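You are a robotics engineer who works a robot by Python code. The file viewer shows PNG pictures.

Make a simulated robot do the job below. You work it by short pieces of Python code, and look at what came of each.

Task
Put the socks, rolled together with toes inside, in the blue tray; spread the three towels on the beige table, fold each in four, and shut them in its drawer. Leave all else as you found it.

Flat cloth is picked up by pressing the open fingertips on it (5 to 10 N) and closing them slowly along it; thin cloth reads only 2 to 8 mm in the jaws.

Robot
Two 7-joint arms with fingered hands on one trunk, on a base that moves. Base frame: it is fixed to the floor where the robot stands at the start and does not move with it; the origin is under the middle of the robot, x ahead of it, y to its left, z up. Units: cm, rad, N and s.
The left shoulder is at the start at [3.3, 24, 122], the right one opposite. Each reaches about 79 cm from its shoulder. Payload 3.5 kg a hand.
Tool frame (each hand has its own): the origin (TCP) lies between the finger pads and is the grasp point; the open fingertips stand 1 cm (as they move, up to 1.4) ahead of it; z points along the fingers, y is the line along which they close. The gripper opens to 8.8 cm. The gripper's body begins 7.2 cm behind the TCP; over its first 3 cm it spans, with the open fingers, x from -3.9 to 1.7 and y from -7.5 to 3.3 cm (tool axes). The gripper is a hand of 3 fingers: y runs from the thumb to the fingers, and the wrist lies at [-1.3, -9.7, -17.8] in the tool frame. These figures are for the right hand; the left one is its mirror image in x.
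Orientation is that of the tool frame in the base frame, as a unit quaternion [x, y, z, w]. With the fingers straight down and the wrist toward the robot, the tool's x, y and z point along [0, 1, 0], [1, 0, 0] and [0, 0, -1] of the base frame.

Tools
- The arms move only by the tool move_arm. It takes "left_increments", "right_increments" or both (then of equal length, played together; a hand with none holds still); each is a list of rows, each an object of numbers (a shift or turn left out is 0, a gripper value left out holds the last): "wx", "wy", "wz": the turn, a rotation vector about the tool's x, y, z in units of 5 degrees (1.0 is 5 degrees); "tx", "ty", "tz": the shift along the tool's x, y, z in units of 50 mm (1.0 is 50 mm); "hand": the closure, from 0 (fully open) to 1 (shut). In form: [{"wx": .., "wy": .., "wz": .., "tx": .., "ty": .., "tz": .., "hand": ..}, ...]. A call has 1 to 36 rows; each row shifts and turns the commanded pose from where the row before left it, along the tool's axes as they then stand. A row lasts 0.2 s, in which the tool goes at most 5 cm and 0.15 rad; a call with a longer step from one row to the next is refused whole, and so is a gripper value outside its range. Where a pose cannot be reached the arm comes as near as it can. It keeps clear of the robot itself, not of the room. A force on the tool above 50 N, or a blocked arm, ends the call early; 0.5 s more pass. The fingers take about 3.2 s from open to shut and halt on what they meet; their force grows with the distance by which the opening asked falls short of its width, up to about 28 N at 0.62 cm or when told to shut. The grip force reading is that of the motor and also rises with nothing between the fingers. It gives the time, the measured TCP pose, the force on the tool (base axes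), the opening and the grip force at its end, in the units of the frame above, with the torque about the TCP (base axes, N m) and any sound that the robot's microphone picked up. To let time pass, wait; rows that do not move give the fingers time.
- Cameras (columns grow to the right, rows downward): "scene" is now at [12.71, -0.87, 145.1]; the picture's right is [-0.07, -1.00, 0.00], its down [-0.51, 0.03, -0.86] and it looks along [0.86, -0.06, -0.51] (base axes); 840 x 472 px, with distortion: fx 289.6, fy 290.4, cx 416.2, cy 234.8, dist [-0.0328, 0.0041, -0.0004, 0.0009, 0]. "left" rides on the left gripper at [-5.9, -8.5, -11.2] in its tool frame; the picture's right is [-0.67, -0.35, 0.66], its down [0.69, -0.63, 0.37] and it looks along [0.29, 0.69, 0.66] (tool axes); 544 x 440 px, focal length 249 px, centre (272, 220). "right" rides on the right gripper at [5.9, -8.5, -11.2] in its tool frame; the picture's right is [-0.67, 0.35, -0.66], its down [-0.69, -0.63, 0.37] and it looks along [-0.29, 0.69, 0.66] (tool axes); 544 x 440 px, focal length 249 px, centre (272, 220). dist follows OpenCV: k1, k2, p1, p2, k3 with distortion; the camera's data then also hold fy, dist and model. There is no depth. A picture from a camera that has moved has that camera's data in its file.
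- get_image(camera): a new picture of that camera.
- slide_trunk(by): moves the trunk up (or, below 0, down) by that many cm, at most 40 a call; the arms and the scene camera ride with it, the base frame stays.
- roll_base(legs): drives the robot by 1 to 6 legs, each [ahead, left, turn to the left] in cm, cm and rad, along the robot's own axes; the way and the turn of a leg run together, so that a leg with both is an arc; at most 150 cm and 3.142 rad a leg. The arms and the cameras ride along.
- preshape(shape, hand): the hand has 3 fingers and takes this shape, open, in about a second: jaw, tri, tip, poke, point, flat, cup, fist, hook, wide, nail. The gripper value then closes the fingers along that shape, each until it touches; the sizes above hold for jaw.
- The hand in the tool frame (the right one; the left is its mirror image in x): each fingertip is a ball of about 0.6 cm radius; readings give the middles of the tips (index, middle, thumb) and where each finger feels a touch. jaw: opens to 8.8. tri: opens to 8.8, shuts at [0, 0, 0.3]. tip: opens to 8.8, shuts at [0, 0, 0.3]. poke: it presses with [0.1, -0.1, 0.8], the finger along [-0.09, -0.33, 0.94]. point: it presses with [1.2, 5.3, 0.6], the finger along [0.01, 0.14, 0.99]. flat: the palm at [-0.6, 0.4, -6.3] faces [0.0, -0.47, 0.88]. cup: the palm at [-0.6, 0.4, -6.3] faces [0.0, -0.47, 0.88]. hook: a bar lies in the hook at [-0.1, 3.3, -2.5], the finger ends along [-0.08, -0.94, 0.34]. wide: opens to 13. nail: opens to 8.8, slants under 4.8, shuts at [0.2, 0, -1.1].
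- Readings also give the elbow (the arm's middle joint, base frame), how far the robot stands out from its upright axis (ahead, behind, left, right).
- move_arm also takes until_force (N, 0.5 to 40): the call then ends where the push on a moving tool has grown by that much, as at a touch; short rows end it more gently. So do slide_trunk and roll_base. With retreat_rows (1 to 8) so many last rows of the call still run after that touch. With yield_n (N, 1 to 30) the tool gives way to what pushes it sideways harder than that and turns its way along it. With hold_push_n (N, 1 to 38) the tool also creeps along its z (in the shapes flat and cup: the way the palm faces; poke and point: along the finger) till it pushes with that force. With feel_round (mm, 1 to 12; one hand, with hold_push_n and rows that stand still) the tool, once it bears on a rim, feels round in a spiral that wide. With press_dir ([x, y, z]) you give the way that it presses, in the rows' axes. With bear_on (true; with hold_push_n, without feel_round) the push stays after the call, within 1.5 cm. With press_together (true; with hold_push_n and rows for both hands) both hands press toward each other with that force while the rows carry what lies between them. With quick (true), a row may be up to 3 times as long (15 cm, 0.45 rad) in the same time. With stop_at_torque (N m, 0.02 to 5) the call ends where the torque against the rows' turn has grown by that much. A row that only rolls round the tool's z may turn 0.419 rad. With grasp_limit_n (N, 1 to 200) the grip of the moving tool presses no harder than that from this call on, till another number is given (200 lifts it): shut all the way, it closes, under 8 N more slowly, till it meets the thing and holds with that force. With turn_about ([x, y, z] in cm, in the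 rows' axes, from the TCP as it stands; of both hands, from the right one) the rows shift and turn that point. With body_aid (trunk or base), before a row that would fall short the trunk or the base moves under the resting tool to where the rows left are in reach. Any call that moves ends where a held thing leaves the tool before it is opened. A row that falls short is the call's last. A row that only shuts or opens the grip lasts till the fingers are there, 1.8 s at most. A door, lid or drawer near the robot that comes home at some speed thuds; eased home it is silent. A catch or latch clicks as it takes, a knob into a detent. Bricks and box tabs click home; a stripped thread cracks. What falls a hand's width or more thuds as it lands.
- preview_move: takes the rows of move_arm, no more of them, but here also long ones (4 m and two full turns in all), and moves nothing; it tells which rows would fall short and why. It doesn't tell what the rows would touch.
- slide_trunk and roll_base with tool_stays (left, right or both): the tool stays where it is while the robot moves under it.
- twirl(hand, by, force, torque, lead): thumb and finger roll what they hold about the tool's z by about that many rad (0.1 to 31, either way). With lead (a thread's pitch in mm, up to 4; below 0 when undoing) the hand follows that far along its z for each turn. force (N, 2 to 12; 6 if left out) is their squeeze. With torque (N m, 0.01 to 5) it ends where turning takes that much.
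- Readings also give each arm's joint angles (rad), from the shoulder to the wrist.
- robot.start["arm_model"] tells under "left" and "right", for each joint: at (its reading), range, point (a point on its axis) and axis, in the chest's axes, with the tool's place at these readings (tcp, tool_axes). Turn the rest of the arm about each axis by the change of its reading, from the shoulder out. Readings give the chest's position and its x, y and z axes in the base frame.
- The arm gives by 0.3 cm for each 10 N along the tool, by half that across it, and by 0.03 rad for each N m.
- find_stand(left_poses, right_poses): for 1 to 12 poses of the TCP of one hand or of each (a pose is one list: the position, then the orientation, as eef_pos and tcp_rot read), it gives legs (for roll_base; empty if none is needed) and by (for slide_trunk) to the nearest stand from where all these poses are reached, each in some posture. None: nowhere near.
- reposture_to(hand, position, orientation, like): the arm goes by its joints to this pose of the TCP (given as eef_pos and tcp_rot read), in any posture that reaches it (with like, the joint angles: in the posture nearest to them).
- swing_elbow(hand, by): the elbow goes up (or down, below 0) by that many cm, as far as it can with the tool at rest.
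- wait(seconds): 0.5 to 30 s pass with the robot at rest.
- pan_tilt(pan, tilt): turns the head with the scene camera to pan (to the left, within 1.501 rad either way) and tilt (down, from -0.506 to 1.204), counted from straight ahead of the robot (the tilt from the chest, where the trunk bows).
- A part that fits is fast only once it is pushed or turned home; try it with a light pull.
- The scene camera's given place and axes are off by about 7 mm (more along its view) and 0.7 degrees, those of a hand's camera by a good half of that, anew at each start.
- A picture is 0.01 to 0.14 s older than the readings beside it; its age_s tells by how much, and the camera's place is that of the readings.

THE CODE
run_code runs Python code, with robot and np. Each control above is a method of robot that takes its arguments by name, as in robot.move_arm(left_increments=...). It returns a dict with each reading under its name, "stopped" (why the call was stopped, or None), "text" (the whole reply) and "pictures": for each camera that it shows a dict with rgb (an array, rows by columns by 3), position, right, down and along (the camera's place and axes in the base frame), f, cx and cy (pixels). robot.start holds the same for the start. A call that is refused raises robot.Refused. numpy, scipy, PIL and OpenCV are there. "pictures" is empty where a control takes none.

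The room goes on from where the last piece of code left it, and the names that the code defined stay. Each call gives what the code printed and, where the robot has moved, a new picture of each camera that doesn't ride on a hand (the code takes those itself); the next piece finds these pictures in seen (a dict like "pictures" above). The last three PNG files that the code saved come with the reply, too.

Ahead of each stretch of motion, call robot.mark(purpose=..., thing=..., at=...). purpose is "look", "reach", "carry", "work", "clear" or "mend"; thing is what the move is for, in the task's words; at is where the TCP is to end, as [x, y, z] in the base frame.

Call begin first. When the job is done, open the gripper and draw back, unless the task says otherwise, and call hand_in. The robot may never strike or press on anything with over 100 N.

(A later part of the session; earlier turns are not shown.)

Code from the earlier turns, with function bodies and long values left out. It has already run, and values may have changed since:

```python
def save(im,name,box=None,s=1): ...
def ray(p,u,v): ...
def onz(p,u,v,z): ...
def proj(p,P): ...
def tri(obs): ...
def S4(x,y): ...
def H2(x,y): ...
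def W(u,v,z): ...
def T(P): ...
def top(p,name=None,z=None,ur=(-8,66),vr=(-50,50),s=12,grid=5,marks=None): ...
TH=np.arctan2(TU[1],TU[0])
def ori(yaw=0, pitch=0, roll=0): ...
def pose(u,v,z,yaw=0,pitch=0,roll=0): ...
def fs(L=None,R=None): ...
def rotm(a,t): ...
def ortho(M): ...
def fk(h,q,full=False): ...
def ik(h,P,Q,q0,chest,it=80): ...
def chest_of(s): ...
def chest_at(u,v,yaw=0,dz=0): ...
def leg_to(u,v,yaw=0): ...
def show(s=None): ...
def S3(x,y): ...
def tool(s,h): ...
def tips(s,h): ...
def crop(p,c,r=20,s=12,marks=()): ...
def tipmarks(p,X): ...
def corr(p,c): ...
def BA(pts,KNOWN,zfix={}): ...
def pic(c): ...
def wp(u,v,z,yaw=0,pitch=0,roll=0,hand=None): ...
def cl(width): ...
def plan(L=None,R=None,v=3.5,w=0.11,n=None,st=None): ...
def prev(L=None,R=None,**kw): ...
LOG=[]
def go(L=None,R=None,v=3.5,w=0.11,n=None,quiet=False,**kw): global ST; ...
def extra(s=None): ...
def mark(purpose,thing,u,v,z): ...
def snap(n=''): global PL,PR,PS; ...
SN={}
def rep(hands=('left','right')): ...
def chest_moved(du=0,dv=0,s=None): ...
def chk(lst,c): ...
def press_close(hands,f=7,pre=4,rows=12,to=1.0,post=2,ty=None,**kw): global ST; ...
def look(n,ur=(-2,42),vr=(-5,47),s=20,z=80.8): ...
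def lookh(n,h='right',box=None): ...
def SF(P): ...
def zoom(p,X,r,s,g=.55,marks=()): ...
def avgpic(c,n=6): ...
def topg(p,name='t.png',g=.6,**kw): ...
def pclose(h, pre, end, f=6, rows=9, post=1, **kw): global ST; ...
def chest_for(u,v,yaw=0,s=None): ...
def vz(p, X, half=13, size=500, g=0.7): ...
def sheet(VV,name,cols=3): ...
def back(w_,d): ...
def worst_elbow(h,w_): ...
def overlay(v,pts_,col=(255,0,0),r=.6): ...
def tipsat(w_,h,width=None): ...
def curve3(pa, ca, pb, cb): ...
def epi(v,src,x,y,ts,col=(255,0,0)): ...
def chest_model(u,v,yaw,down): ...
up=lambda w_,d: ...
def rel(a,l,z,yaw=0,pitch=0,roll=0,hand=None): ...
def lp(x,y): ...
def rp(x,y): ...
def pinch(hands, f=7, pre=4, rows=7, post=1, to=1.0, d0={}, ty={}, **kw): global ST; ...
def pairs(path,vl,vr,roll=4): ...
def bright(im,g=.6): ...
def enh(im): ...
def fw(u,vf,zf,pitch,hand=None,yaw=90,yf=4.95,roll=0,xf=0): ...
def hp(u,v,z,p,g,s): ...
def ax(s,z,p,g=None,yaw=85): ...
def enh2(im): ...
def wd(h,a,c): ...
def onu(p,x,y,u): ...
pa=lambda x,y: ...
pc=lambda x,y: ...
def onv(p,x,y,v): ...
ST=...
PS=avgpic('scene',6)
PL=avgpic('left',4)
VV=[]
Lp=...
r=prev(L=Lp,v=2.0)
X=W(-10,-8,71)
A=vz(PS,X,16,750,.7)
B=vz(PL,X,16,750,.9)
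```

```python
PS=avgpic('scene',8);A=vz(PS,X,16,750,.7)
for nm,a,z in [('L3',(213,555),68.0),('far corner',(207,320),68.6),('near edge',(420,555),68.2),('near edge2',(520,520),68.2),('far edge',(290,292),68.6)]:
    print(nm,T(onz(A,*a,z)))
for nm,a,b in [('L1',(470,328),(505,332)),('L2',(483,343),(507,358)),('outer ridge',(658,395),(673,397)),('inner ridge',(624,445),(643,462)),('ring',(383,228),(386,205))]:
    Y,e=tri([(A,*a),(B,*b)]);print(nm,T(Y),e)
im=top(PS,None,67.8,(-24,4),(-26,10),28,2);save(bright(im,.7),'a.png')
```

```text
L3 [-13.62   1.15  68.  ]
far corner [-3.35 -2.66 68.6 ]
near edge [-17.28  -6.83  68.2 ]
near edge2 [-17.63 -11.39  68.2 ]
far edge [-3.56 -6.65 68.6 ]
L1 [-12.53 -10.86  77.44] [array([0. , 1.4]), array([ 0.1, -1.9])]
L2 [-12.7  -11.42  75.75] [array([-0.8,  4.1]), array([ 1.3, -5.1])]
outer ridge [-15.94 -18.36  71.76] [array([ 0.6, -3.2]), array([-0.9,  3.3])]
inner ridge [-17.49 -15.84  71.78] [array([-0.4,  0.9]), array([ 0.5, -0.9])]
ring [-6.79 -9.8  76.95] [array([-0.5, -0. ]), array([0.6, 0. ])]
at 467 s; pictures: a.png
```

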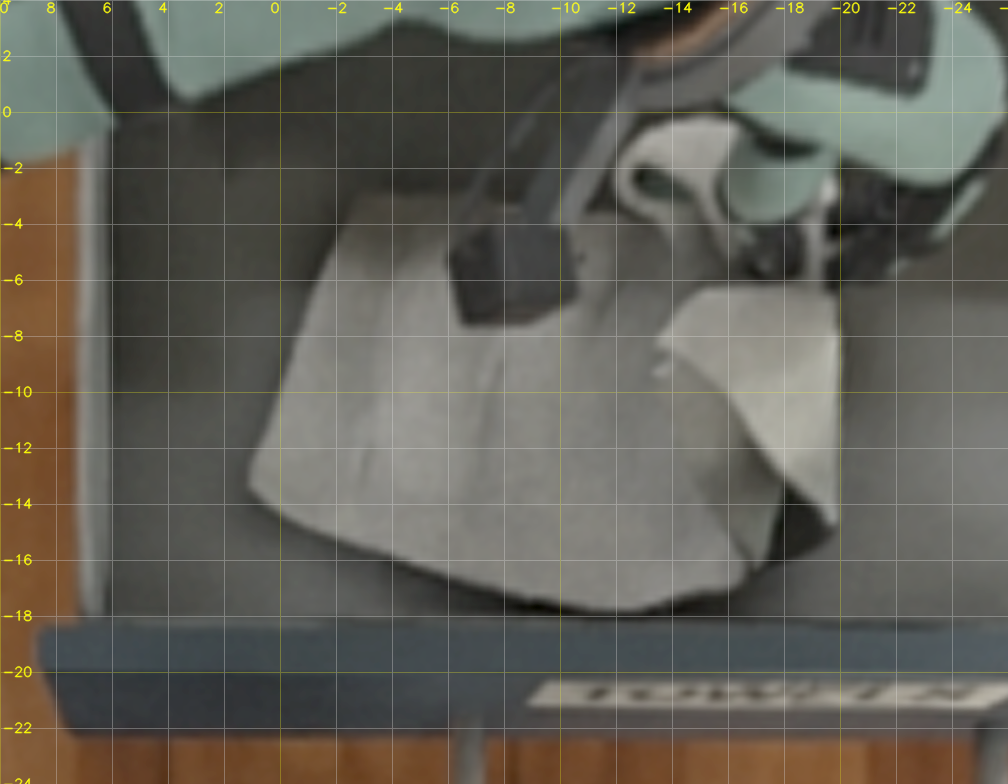

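```python
PS=avgpic('scene',16);PL=avgpic('left',6);PR=avgpic('right',6)
X=W(-14,-6,68)
A=vz(PS,X,11,750,1.);B=vz(PL,X,11,750,1.)
for V in (A,B): V['rgb']=np.clip((V['rgb'].astype(float)-25)*1.9,0,255).astype(np.uint8)
sheet([A,B],'c.png',2)
save(bright(PL['rgb'],.8),'b.png',s=2)
for s in LOG:
    if 268<s['time_s']<345:
        o=[]
        for h in ('left','right'):
            p,Q=tool(s,h);y=Q[:,1];o.append((T(p).round(1).tolist(),round(np.degrees(np.arctan2(y[1],y[0])-TH)),round(np.degrees(np.arcsin(y[2]))),s[h+'_width']))
        print(s['time_s'],o)
```

```text
269.0 [([9.0, 15.0, 88.0], 0, 5, 2.74), ([8.9, -9.4, 88.1], 0, 5, 2.55)]
271.2 [([28.0, 14.3, 81.8], 0, 3, 2.74), ([28.4, -9.7, 81.7], 0, 3, 2.55)]
275.2 [([27.7, 14.2, 81.1], 0, 3, 0.53), ([28.0, -9.6, 81.2], 0, 3, 0.57)]
278.3 [([8.8, 14.4, 84.8], 0, 26, 0.46), ([8.8, -9.1, 84.8], 0, 26, 0.3)]
281.0 [([5.4, 14.4, 90.0], 0, 12, 3.99), ([5.5, -9.2, 90.0], 0, 12, 3.91)]
283.3 [([4.6, 41.4, 90.0], 0, 12, 3.99), ([4.5, 17.8, 90.0], 0, 12, 3.91)]
286.8 [([4.6, 41.2, 90.0], 0, 12, 3.99), ([10.2, 12.5, 82.3], 90, 3, 3.91)]
292.6 [([4.6, 41.2, 90.0], 0, 12, 3.99), ([10.2, 12.7, 81.4], 90, 3, 0.8)]
294.2 [([4.6, 41.2, 90.0], 0, 12, 3.99), ([10.2, 9.2, 87.1], 90, 9, 0.57)]
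297.6 [([4.6, 41.2, 90.0], 0, 12, 3.99), ([10.3, -4.6, 84.5], 90, 30, 0.34)]
300.5 [([4.6, 41.1, 90.0], 0, 12, 3.99), ([10.7, -7.5, 91.5], 80, 12, 3.69)]
305.2 [([4.6, 41.1, 90.0], 0, 12, 3.99), ([12.3, -15.9, 88.3], 90, 0, 7.64)]
309.1 [([4.6, 41.1, 90.0], 0, 12, 3.99), ([6.4, -14.0, 88.2], 78, 0, 7.37)]
313.0 [([27.7, 41.8, 81.8], 0, 3, 2.74), ([26.5, 19.4, 81.9], 0, 3, 2.62)]
318.1 [([27.6, 41.7, 81.1], 0, 3, 0.57), ([26.7, 19.5, 81.1], 0, 3, 0.38)]
321.6 [([8.2, 42.1, 82.8], 0, 28, 0.3), ([7.4, 19.3, 83.1], 0, 27, 0.08)]
325.0 [([6.4, 42.0, 90.4], 0, 12, 3.27), ([5.7, 19.3, 90.3], 0, 12, 3.27)]
327.7 [([5.9, 39.7, 84.0], 0, -10, 5.93), ([5.7, 19.5, 83.9], 0, -10, 6.04)]
331.8 [([6.1, 39.8, 82.2], 0, 2, 0.0), ([5.7, 19.5, 82.3], 0, 2, 0.0)]
333.1 [([8.3, 39.8, 86.5], 0, 6, 0.0), ([7.6, 19.6, 86.4], 0, 6, 0.0)]
336.7 [([7.0, 39.9, 83.9], 0, 27, 0.0), ([5.0, 19.5, 83.9], 0, 27, 0.0)]
339.8 [([8.8, 39.9, 83.8], 0, 27, 0.0), ([6.1, 19.5, 83.8], 0, 27, 0.0)]
342.3 [([5.5, 39.9, 89.0], 0, 10, 3.99), ([2.8, 19.6, 89.0], 0, 10, 4.1)]
at 467 s; pictures: c.png, b.png
```

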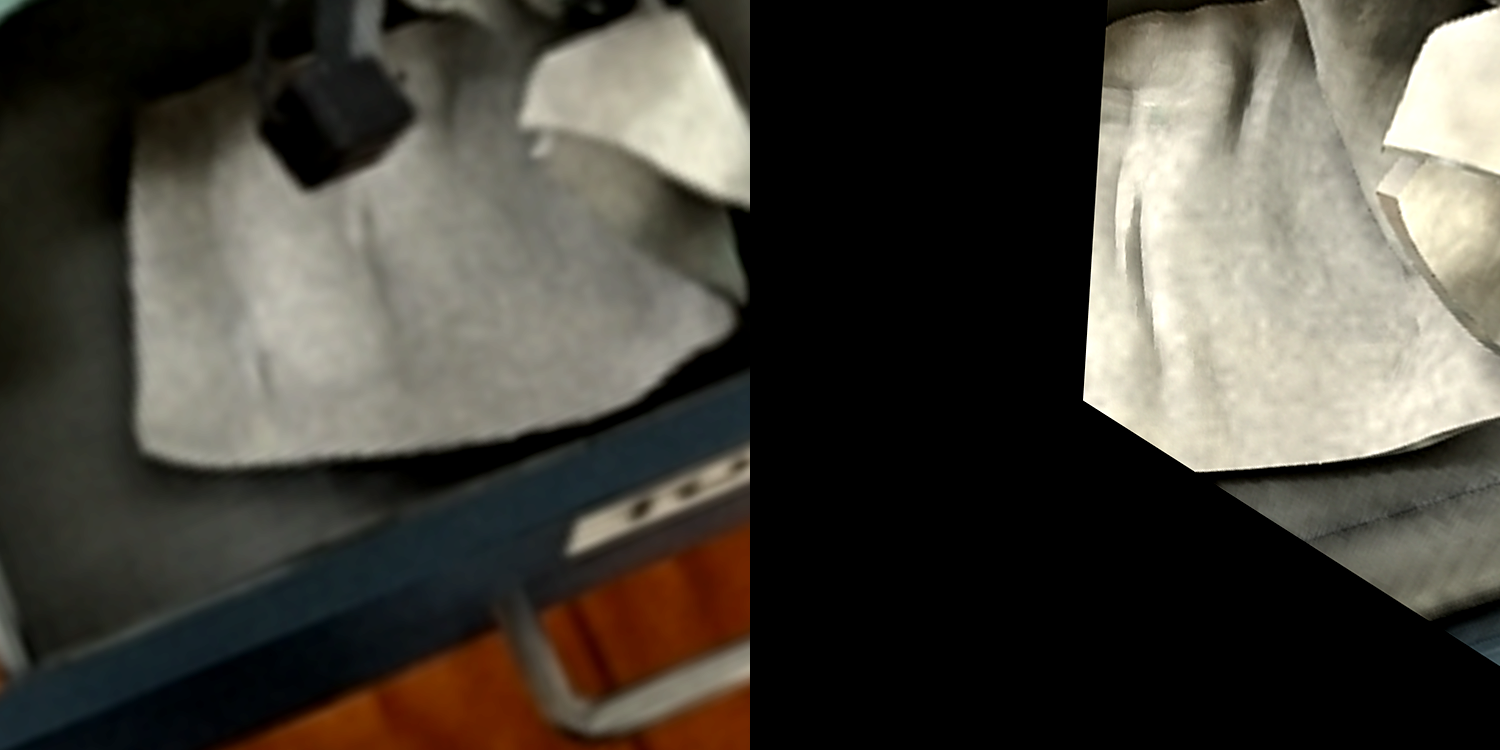

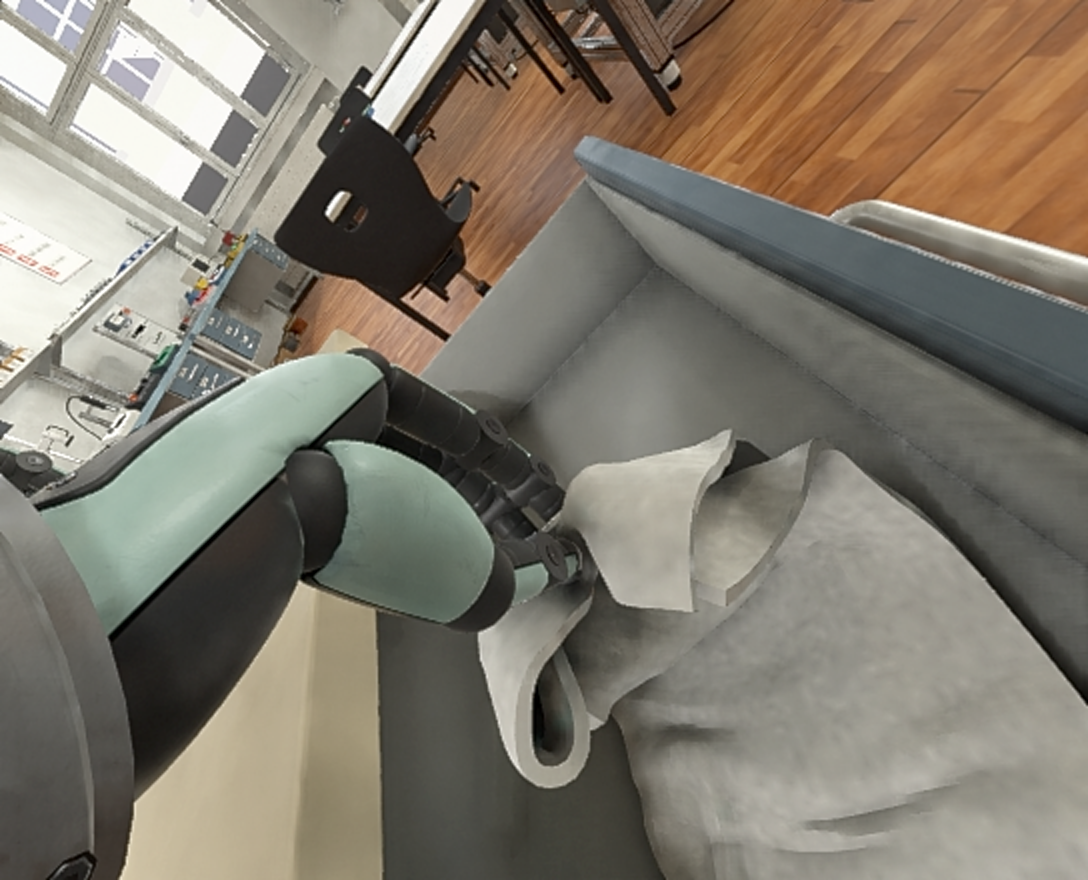

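```python
print(T(ST['chest_pos']) if 'chest_pos' in ST else [k for k in ST if 'chest' in k])
for v0 in (-3,2):
    Lp=[wp(-10,-11,86,-85,6),wp(-9,v0-3,96,-55,12),wp(-5,v0,100,-15,20),wp(6,v0,100,0,25),wp(18,v0,95,0,28),wp(24,v0,88,0,28),wp(27,v0,83.5,0,25)]
    r=prev(L=Lp,v=3.)
```

```text
['chest position', 'chest axes']
28 rows: left hand would fall short: row 28 (row 28: the arm is stretched; short by 0.8 cm and 0.017 rad; the last pose is in reach with the trunk moved by -10.0 cm; with body_aid the robot looks for a place from which the rows are in reach)
left fingertips at the last pose, as now bent (base frame): [[99.5, -16.0, 83.5], [100.0, -14.5, 83.5], [98.3, -14.9, 83.1]]
28 rows: every row is in reach
left fingertips at the last pose, as now bent (base frame): [[100.8, -11.2, 83.5], [101.3, -9.7, 83.5], [99.6, -10.1, 83.1]]
at 467 s; pictures: scene
```

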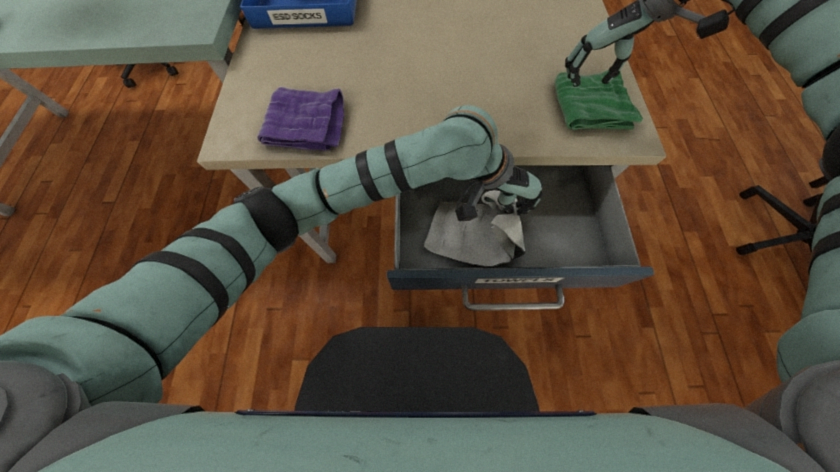

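```python
v0=2
Lp=[wp(-10,-11,86,-85,6),wp(-9,v0-3,97,-55,12),wp(-5,v0,102,-15,20),wp(6,v0,102,0,25),wp(17,v0,96,0,28),wp(23.5,v0,88.5,0,28),wp(27,v0,83.5,0,25)]
r=prev(L=Lp,v=3.)
if 'fall short' not in r['text']:
    mark('mend','white towel',27,v0,83.5)
    go(L=Lp,v=3.);snap('w2')
    PS=avgpic('scene',6)
    im=top(PS,None,80.6,(-4,36),(-16,22),24,2);save(bright(im,.9),'a.png')
    save(np.hstack([bright(PL['rgb'],.9),bright(PR['rgb'],.9)]),'b.png',s=1.4)
```

```text
28 rows: every row is in reach
left fingertips at the last pose, as now bent (base frame): [[100.8, -11.2, 83.4], [101.3, -9.7, 83.5], [99.6, -10.1, 83.1]]
rows 28 t 473.6 stopped None
  left [27.06  2.03 83.42] err 0.1 0.2 F [-1.1, -1.4, -1.6] w 0.23 gf 27.9 elb [-11.48  21.37 101.4 ]
  > left joints allow a turn about the tool's z of: [0.524, -0.349]
at 474 s; pictures: scene, a.png, b.png
```

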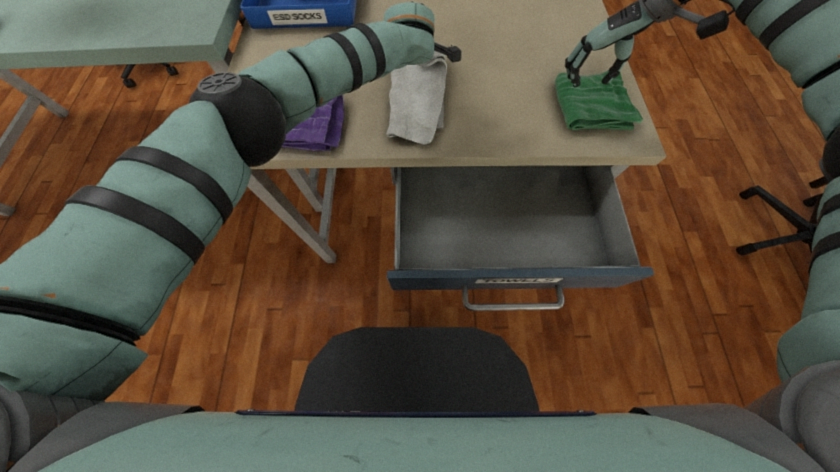

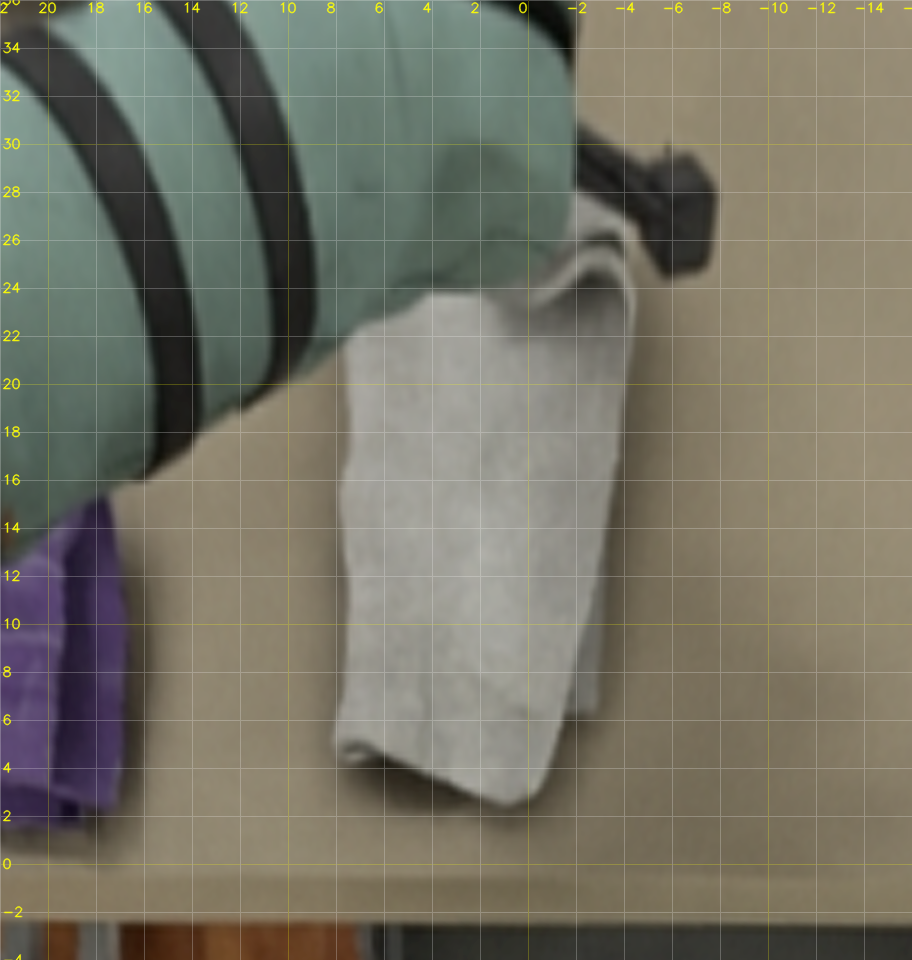

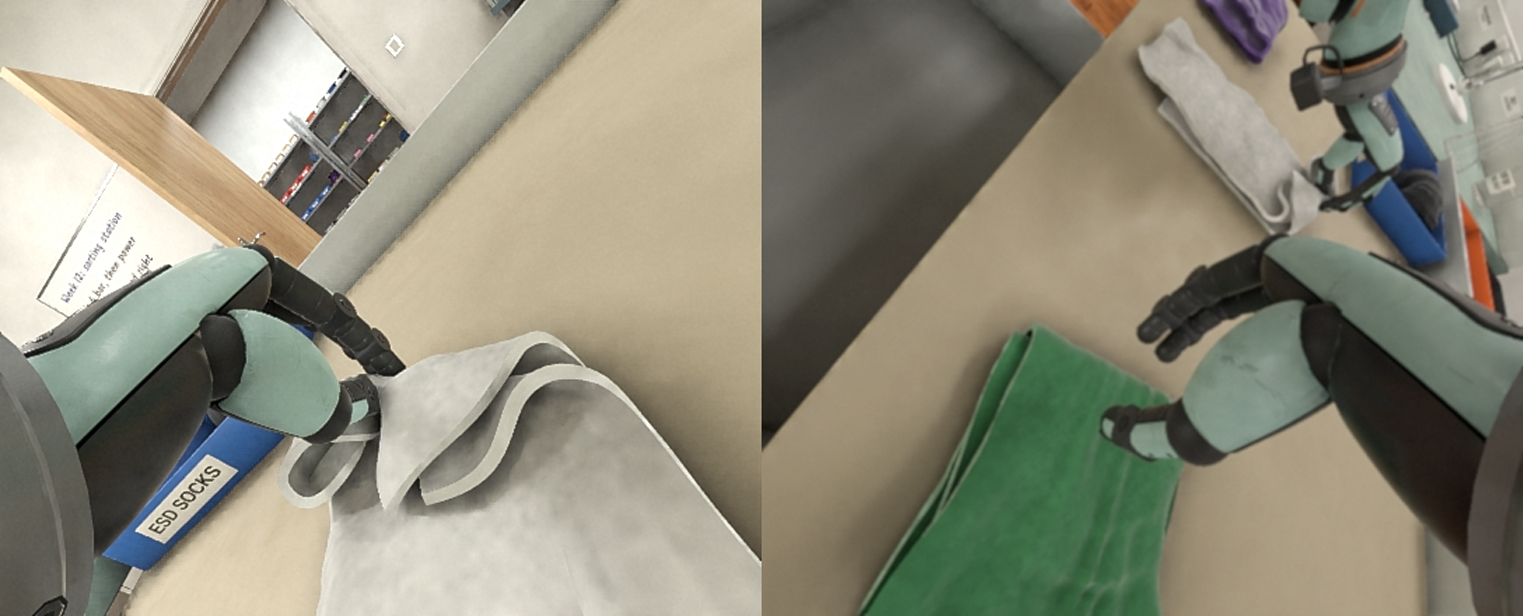

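```python
PS=avgpic('scene',10);PR=avgpic('right',6)
X=W(12,-33,81.5)
A=vz(PS,X,12,750,.7);B=vz(PR,X,14,750,.7)
sheet([A,B],'c.png',2)
im=top(PS,None,82,(0,26),(-46,-20),30,2);im2=top(PR,None,82,(0,26),(-46,-20),30,2);save(bright(np.hstack([im,im2]),.7),'a.png')
for s in LOG:
    if 415<s['time_s']<463:
        h='left';p,Q=tool(s,h);y=Q[:,1]
        print(s['time_s'],T(p).round(1).tolist(),round(np.degrees(np.arctan2(y[1],y[0])-TH)),round(np.degrees(np.arcsin(y[2]))),s[h+'_width'],s[h+'_contact_force'],[T(t).round(1).tolist() for t in tips(s,h)[[0,2]]])
```

```text
415.9 [6.5, 10.2, 91.5] -78 10 4.9 [0.0, -0.6, -0.8] [[6.5, 7.2, 91.7], [5.9, 13.1, 90.7]]
425.6 [10.5, 2.7, 83.7] -88 17 3.23 [-1.9, -1.5, -1.2] [[10.0, 0.4, 84.0], [10.4, 4.9, 82.7]]
426.4 [10.6, 2.8, 82.2] -88 17 3.23 [-1.3, -0.5, -0.1] [[10.1, 0.5, 82.6], [10.5, 5.0, 81.3]]
429.4 [10.6, 1.6, 81.5] -88 28 0.87 [0.5, 1.4, 6.0] [[10.1, 0.4, 81.8], [10.4, 2.0, 81.2]]
431.9 [5.5, -6.6, 95.5] -89 6 0.65 [-0.6, 0.0, -3.3] [[5.1, -7.7, 95.3], [5.3, -6.0, 95.3]]
437.9 [-10.1, 0.2, 83.4] -90 -1 0.61 [-0.3, -0.4, 0.1] [[-10.5, -0.8, 83.2], [-10.3, 0.8, 83.4]]
442.0 [-10.1, -13.4, 70.3] -90 -20 0.53 [0.1, 0.1, -0.4] [[-10.6, -14.2, 69.7], [-10.3, -12.7, 70.3]]
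445.2 [-10.0, -7.0, 86.4] -89 0 3.42 [0.0, -1.7, -1.6] [[-10.5, -9.3, 86.1], [-10.1, -4.7, 86.2]]
448.1 [-4.2, -13.7, 70.4] -90 2 1.67 [0.1, -0.7, 1.0] [[-4.5, -15.0, 70.0], [-4.1, -12.2, 70.1]]
449.1 [-4.0, -13.7, 69.9] -90 2 1.75 [-1.4, -0.2, 2.9] [[-4.4, -15.1, 69.5], [-4.0, -12.2, 69.6]]
451.8 [-8.9, -3.1, 87.0] -89 3 3.38 [-1.4, -2.6, -2.5] [[-9.4, -5.3, 86.8], [-9.0, -0.8, 86.7]]
453.4 [-9.4, -4.1, 69.8] -90 9 3.38 [-1.9, -0.1, -0.2] [[-9.9, -6.3, 69.9], [-9.4, -1.7, 69.2]]
456.7 [-9.4, -6.1, 68.9] -90 9 0.95 [-1.8, 2.1, 5.3] [[-9.8, -7.1, 68.7], [-9.3, -5.5, 68.8]]
458.1 [-9.2, -8.6, 74.0] -90 6 0.61 [-0.7, -1.0, -4.8] [[-9.8, -9.6, 73.8], [-9.2, -8.1, 73.8]]
460.1 [-9.6, -7.3, 87.6] -90 4 0.34 [-0.8, -1.0, -2.1] [[-10.3, -8.3, 87.3], [-9.4, -6.8, 87.5]]
461.9 [-9.6, -8.2, 91.3] -90 4 0.34 [-0.6, 0.9, -2.3] [[-10.2, -9.2, 90.9], [-9.4, -7.7, 91.2]]
at 474 s; pictures: c.png, a.png
```

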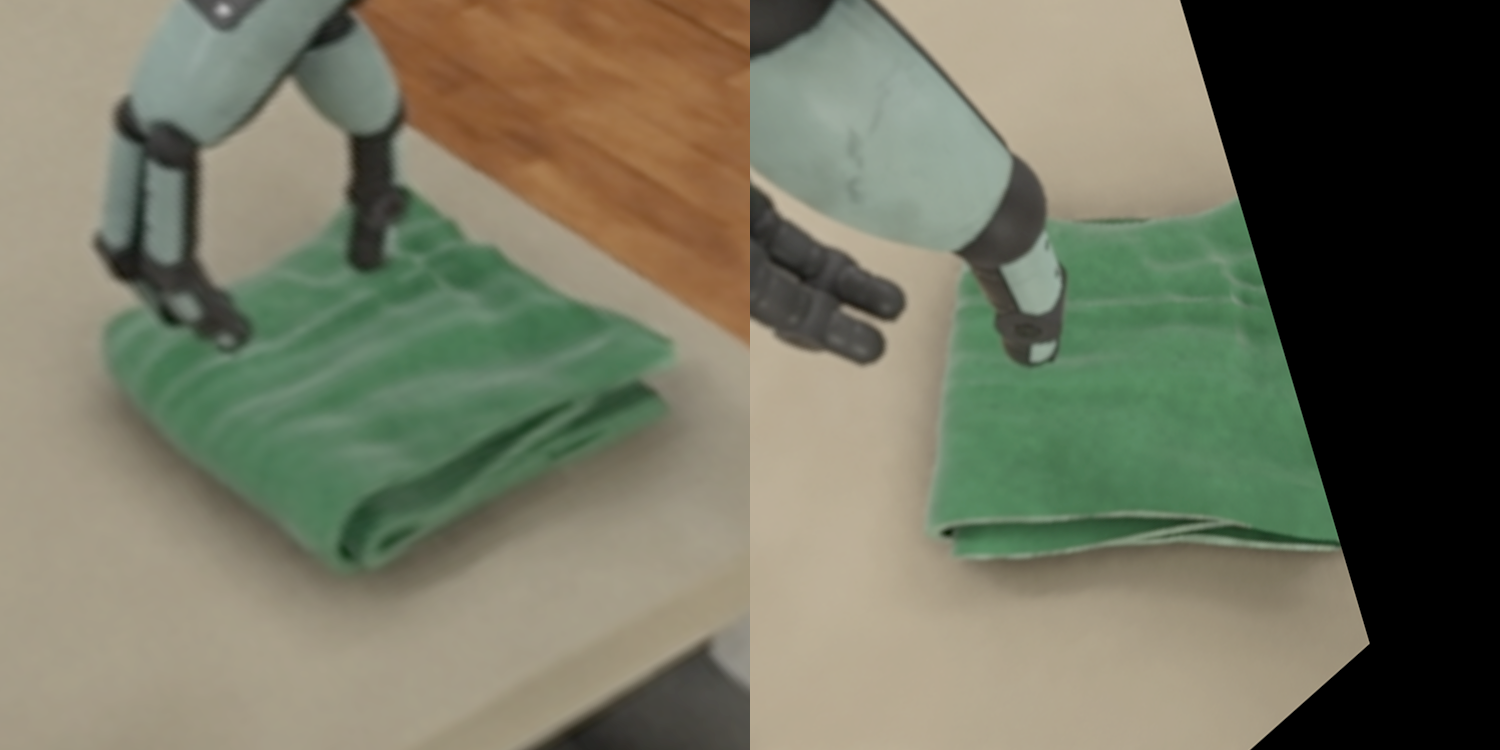

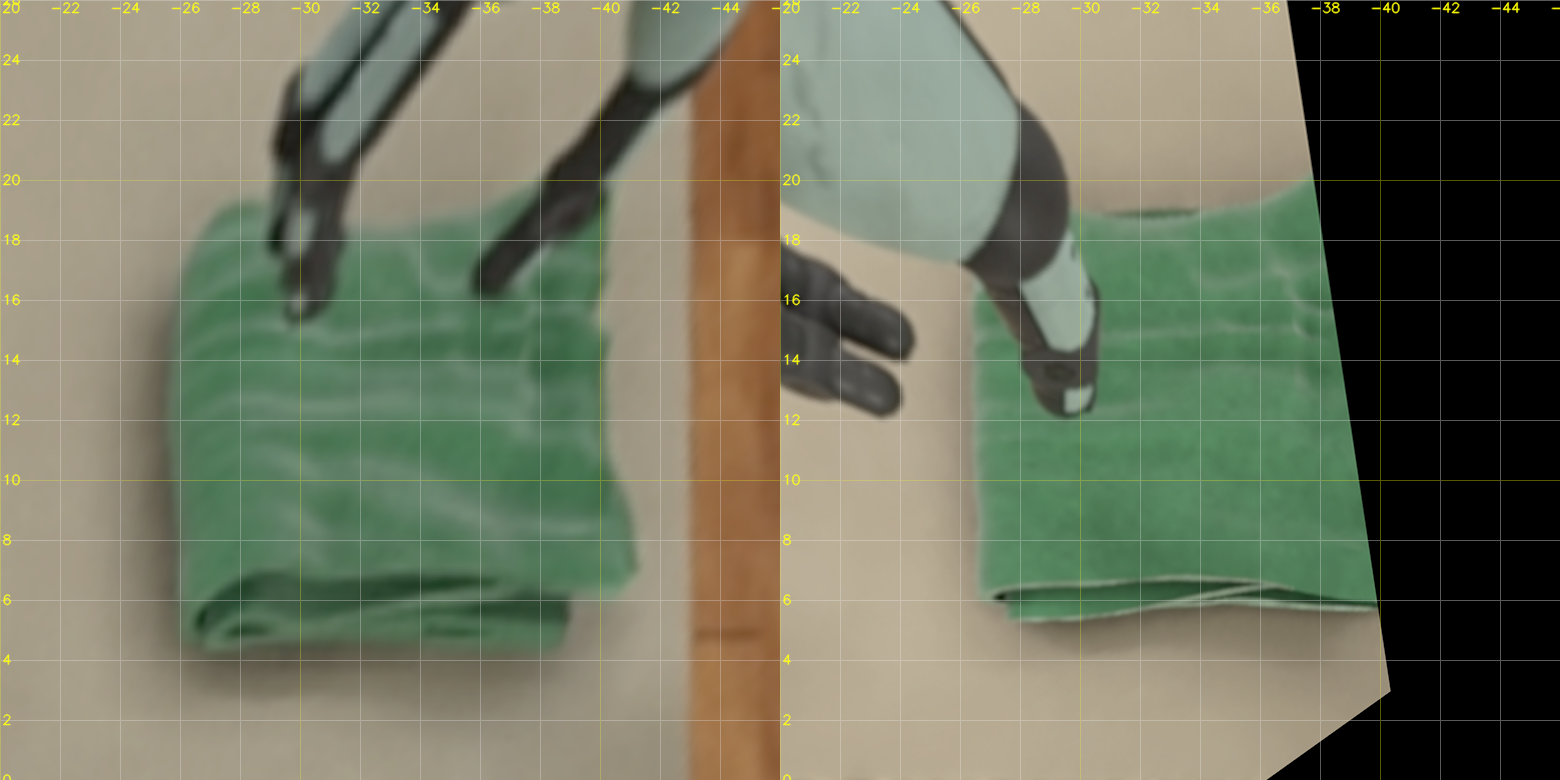

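```python
Lp=[wp(27.2,2,83.6,0,25,hand=cl(2.2)),wp(25,4,88,-8,22,hand=cl(3.4)),wp(15,19,92,-55,18),wp(9,29.6,87.5,-92,17)]
Rp=[wp(10.3,-28.3,87.8,80,-12),wp(11.2,-28,87,84,-12),wp(12.3,-27.6,85.5,90,-13),wp(12.4,-27.55,83.6,90,-14)]
r=prev(L=Lp,R=Rp,v=3.)
r=prev(R=[wp(12.4,-27.55,83.6,90,-14),wp(12.4,-28.8,81.3,90,-20),wp(11,-31,89,90,-12),wp(3,-32,96.5,90,-4),wp(-8,-33,94,90,0),wp(-10,-33.5,83.5,90,0),wp(-10,-28,76,90,-10),wp(-10,-21.5,69.3,90,-20)],v=3.)
```

```text
20 rows: every row is in reach
left fingertips at the last pose, as now bent (base frame): [[89.3, 20.9, 87.4], [89.8, 19.7, 87.3], [90.8, 20.9, 87.5]]
right fingertips at the last pose, as now bent (base frame): [[78.2, -32.8, 82.7], [79.6, -33.2, 82.6], [77.5, -37.2, 84.0]]
23 rows: every row is in reach
right fingertips at the last pose, as now bent (base frame): [[58.1, -21.3, 68.2], [59.5, -21.7, 68.1], [57.5, -25.6, 69.9]]
at 474 s; pictures: scene
```

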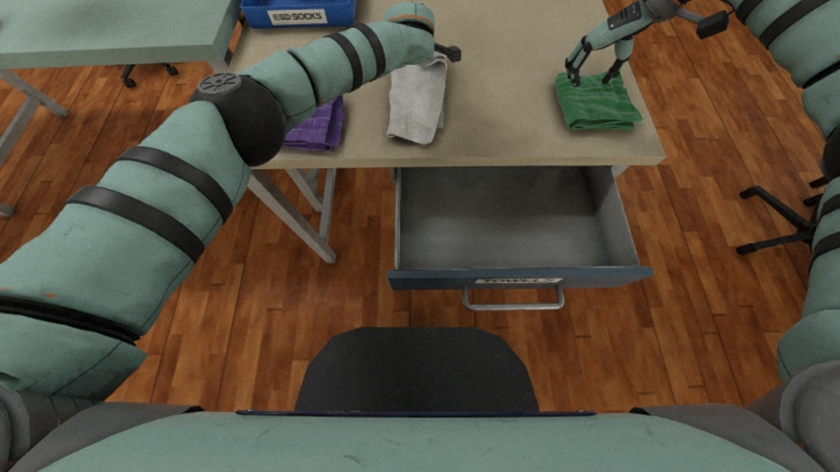

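```python
mark('reach','green towel',12.4,-27.55,83.6)
go(L=Lp,R=Rp,v=3.);snap('gt0')
print([T(t) for t in tips(ST,'right')])
X=W(12,-29,82)
A=vz(PS,X,10,600,.7);B=vz(PR,X,10,600,.7);C=vz(PL,W(9,28,82),12,600,.7)
sheet([A,B,C],'c.png',3)
```

```text
rows 20 t 478.8 stopped None
  left [ 9.02 29.58 87.43] err 0.07 0.3 F [-0.1, -1.5, -1.3] w 3.34 gf 0.1 elb [-18.46  46.   101.1 ]
  right [ 12.4  -27.48  83.63] err 0.08 0.3 F [-0.2, 1.5, -1.2] w 3.34 gf 0.1 elb [-15.32 -35.61 103.6 ]
  > left joints allow a turn about the tool's z of: [0.349, -3.665]
  > right joints allow a turn about the tool's z of: [2.967, -0.349]
[array([ 11.97, -25.31,  82.79]), array([ 13.26, -25.35,  82.66]), array([ 12.42, -29.73,  83.98])]
at 479 s; pictures: scene, c.png
```

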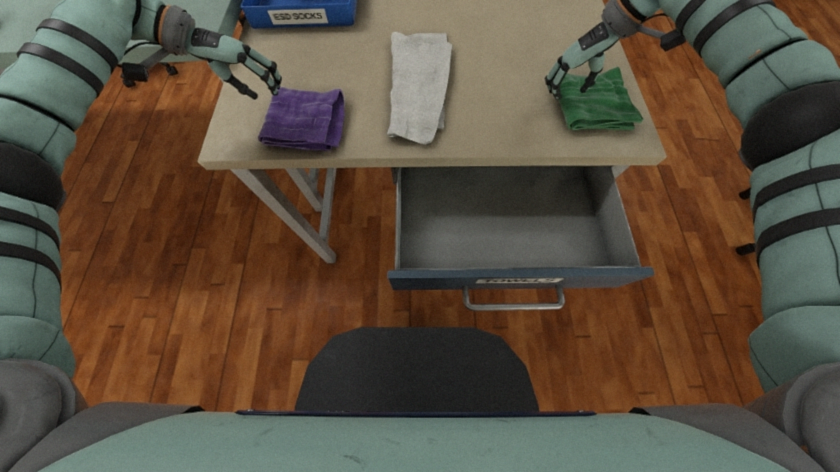

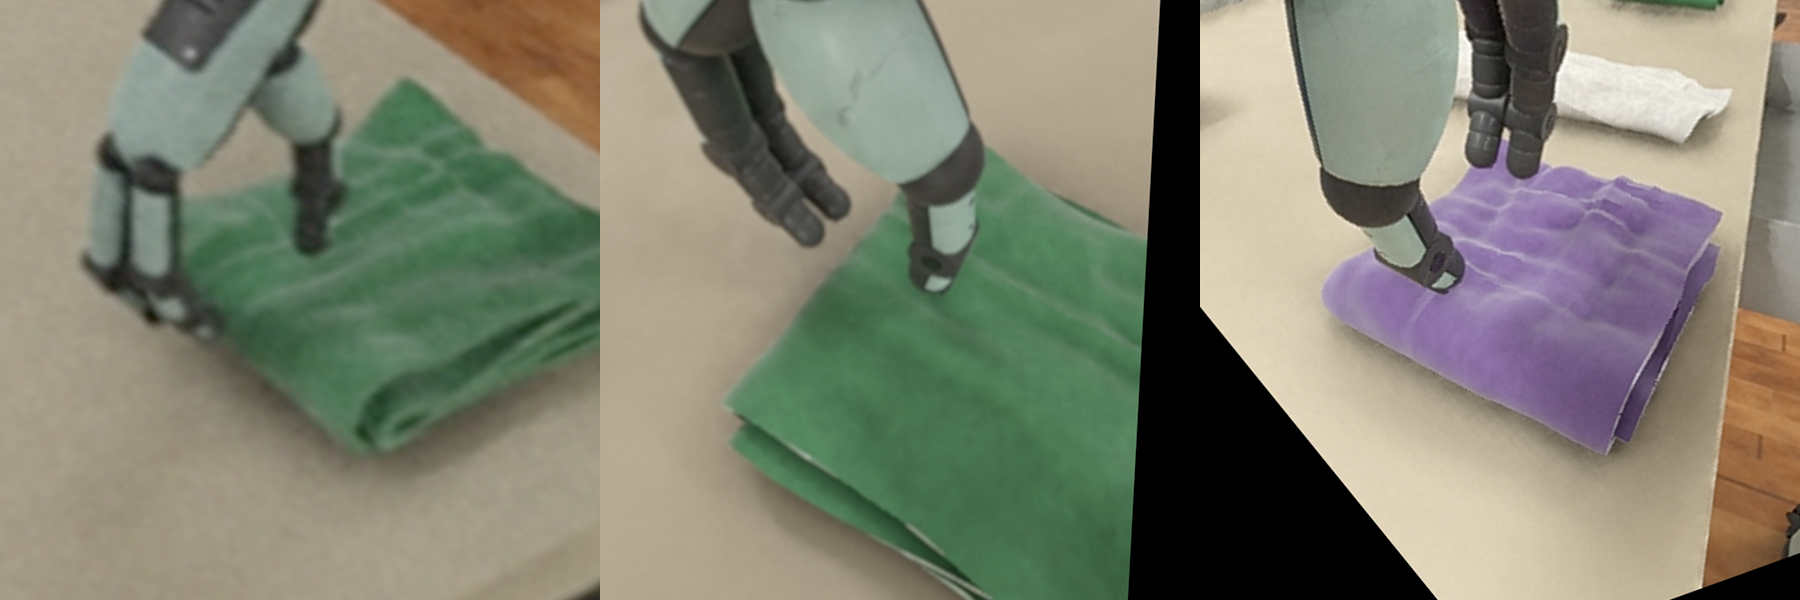

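```python
mark('reach','green towel',12.4,-28.8,81.4)
go(R=[wp(12.4,-27.6,81.9,90,-14)],n=[3])
pclose('right',3,wp(12.4,-28.7,81.7,90,-14,hand=1.0),f=5,rows=9,post=1,grasp_limit_n=16)
snap('gt1');print([T(t) for t in tips(ST,'right')])
X=W(12,-30,82)
A=vz(PS,X,10,750,.7);B=vz(PR,X,10,750,.7)
sheet([A,B],'c.png',2)
```

```text
rows 3 t 480.6 stopped None
  right [ 12.4  -27.66  81.84] err 0.09 0.3 F [-0.1, 2.6, 0.2] w 3.46 gf 0.0 elb [-15.44 -35.54 102.6 ]
  > right joints allow a turn about the tool's z of: [2.967, -0.175]
t 483.8 stopped None
  right [ 12.45 -28.67  81.57] F [-0.2, 4.0, 4.9] w 1.29 gf 15.7 tips [[0.56, 0.96, 0.2], [-0.9, 1.12, 0.21], [0.11, -0.83, 0.09]]
  > right joints allow a turn about the tool's z of: [2.967, -0.175]
[array([ 11.89, -27.79,  81.14]), array([ 13.35, -27.64,  81.09]), array([ 12.34, -29.5 ,  81.69])]
at 484 s; pictures: scene, c.png
```

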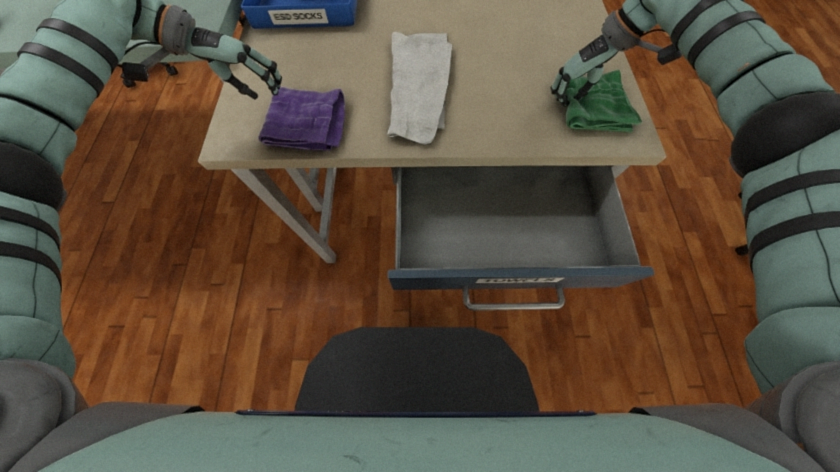

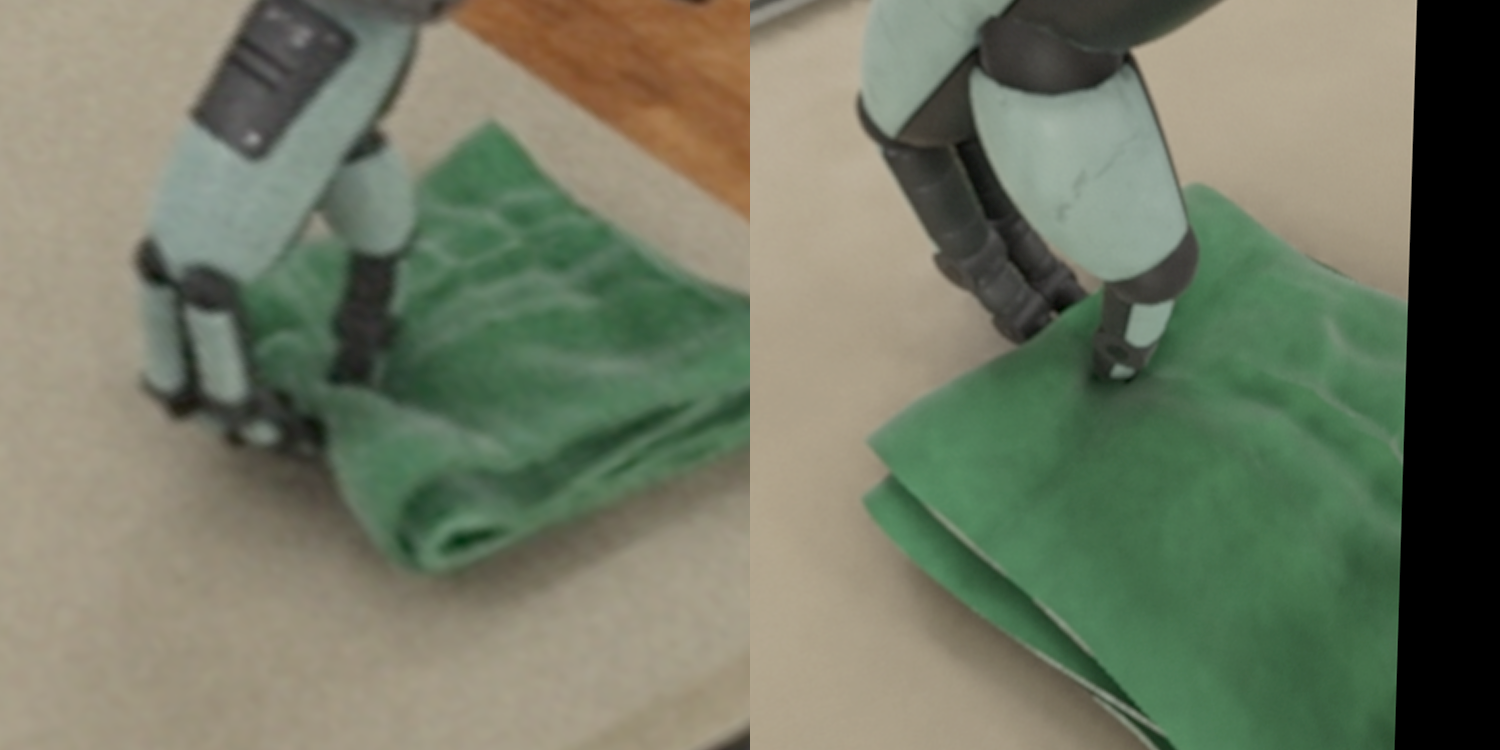

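```python
Rp=[wp(12.2,-30,85,90,-14),wp(10,-32,92,90,-12),wp(3,-32.5,96,90,-10),wp(-6.5,-32,94,90,-10),wp(-10,-31.5,87,90,-12),wp(-10.2,-31.3,83,90,-14)]
r=prev(R=Rp,v=2.2)
if 'fall short' not in r['text']:
    mark('carry','green towel',-10.2,-21.5,69)
    go(R=Rp,v=2.2);snap('gt2')
    X=W(-10,-31,76)
    A=vz(PS,X,12,750,.6);B=vz(PR,X,14,750,.7)
    sheet([A,B],'c.png',2)
```

```text
19 rows: every row is in reach
right fingertips at the last pose, as now bent (base frame): [[54.9, -31.9, 82.4], [56.4, -32.2, 82.3], [55.0, -33.7, 82.9]]
rows 19 t 488.1 stopped None
  right [-10.31 -31.47  82.84] err 0.26 0.6 F [0.8, 0.8, -0.8] w 1.06 gf 15.9 elb [-33.93 -49.88 109.4 ]
  > right joints allow a turn about the tool's z of: [2.269, -3.665]
at 489 s; pictures: scene, c.png
```

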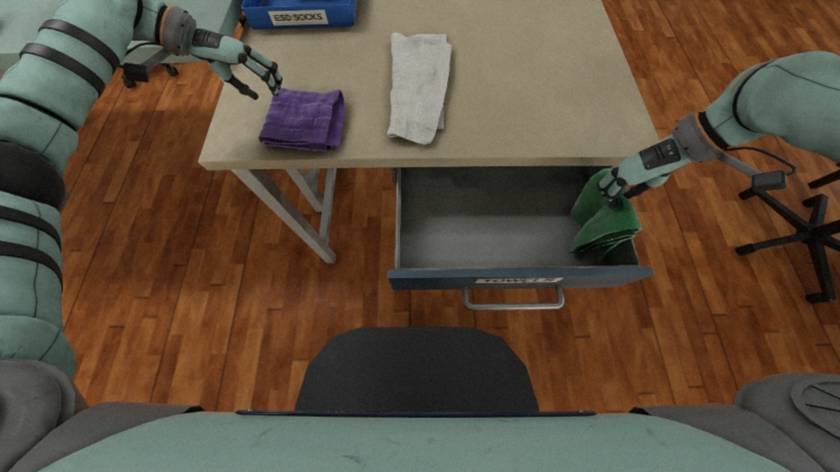

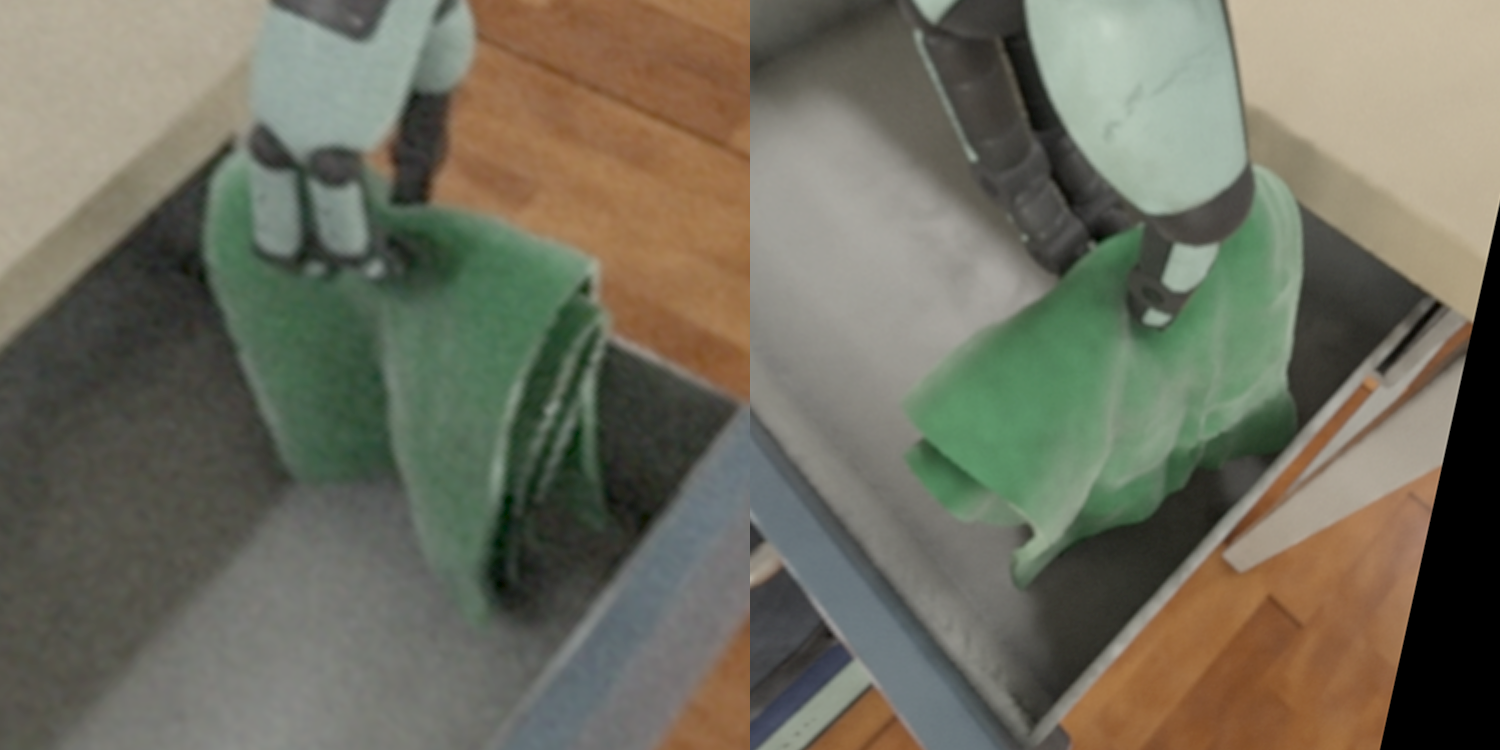

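```python
for nm,a,b in [('spine near',(597,265),(155,405)),('top corner',(605,528),(270,585))]:
    Y,e=tri([(A,*a),(B,*b)]);print(nm,T(Y),e)
for z in (68,69,70,71):
    print(z,'L4',T(onz(A,480,628,z)),'mid',T(onz(A,390,475,z)),'far',T(onz(A,297,480,z)),' top far',T(onz(B,545,440,z)))
PL=avgpic('left',3);save(bright(PL['rgb'],.8),'b.png',s=2)
```

```text
spine near [-16.74 -31.38  85.1 ] [array([-12.3,  -4.3]), array([-10.1,  15.9])]
top corner [-17.88 -33.    71.54] [array([1.7, 0.3]), array([ 0.6, -1.4])]
68 L4 [-15.45 -29.38  68.  ] mid [ -9.32 -32.96  68.  ] far [ -6.72 -30.88  68.  ]  top far [ -4.03 -37.07  68.  ]
69 L4 [-15.76 -28.82  69.  ] mid [ -9.74 -32.33  69.  ] far [ -7.19 -30.3   69.  ]  top far [ -4.47 -37.08  69.  ]
70 L4 [-16.07 -28.26  70.  ] mid [-10.16 -31.71  70.  ] far [ -7.65 -29.71  70.  ]  top far [ -4.92 -37.08  70.  ]
71 L4 [-16.39 -27.7   71.  ] mid [-10.58 -31.09  71.  ] far [ -8.12 -29.12  71.  ]  top far [ -5.36 -37.09  71.  ]
at 489 s; pictures: b.png
```

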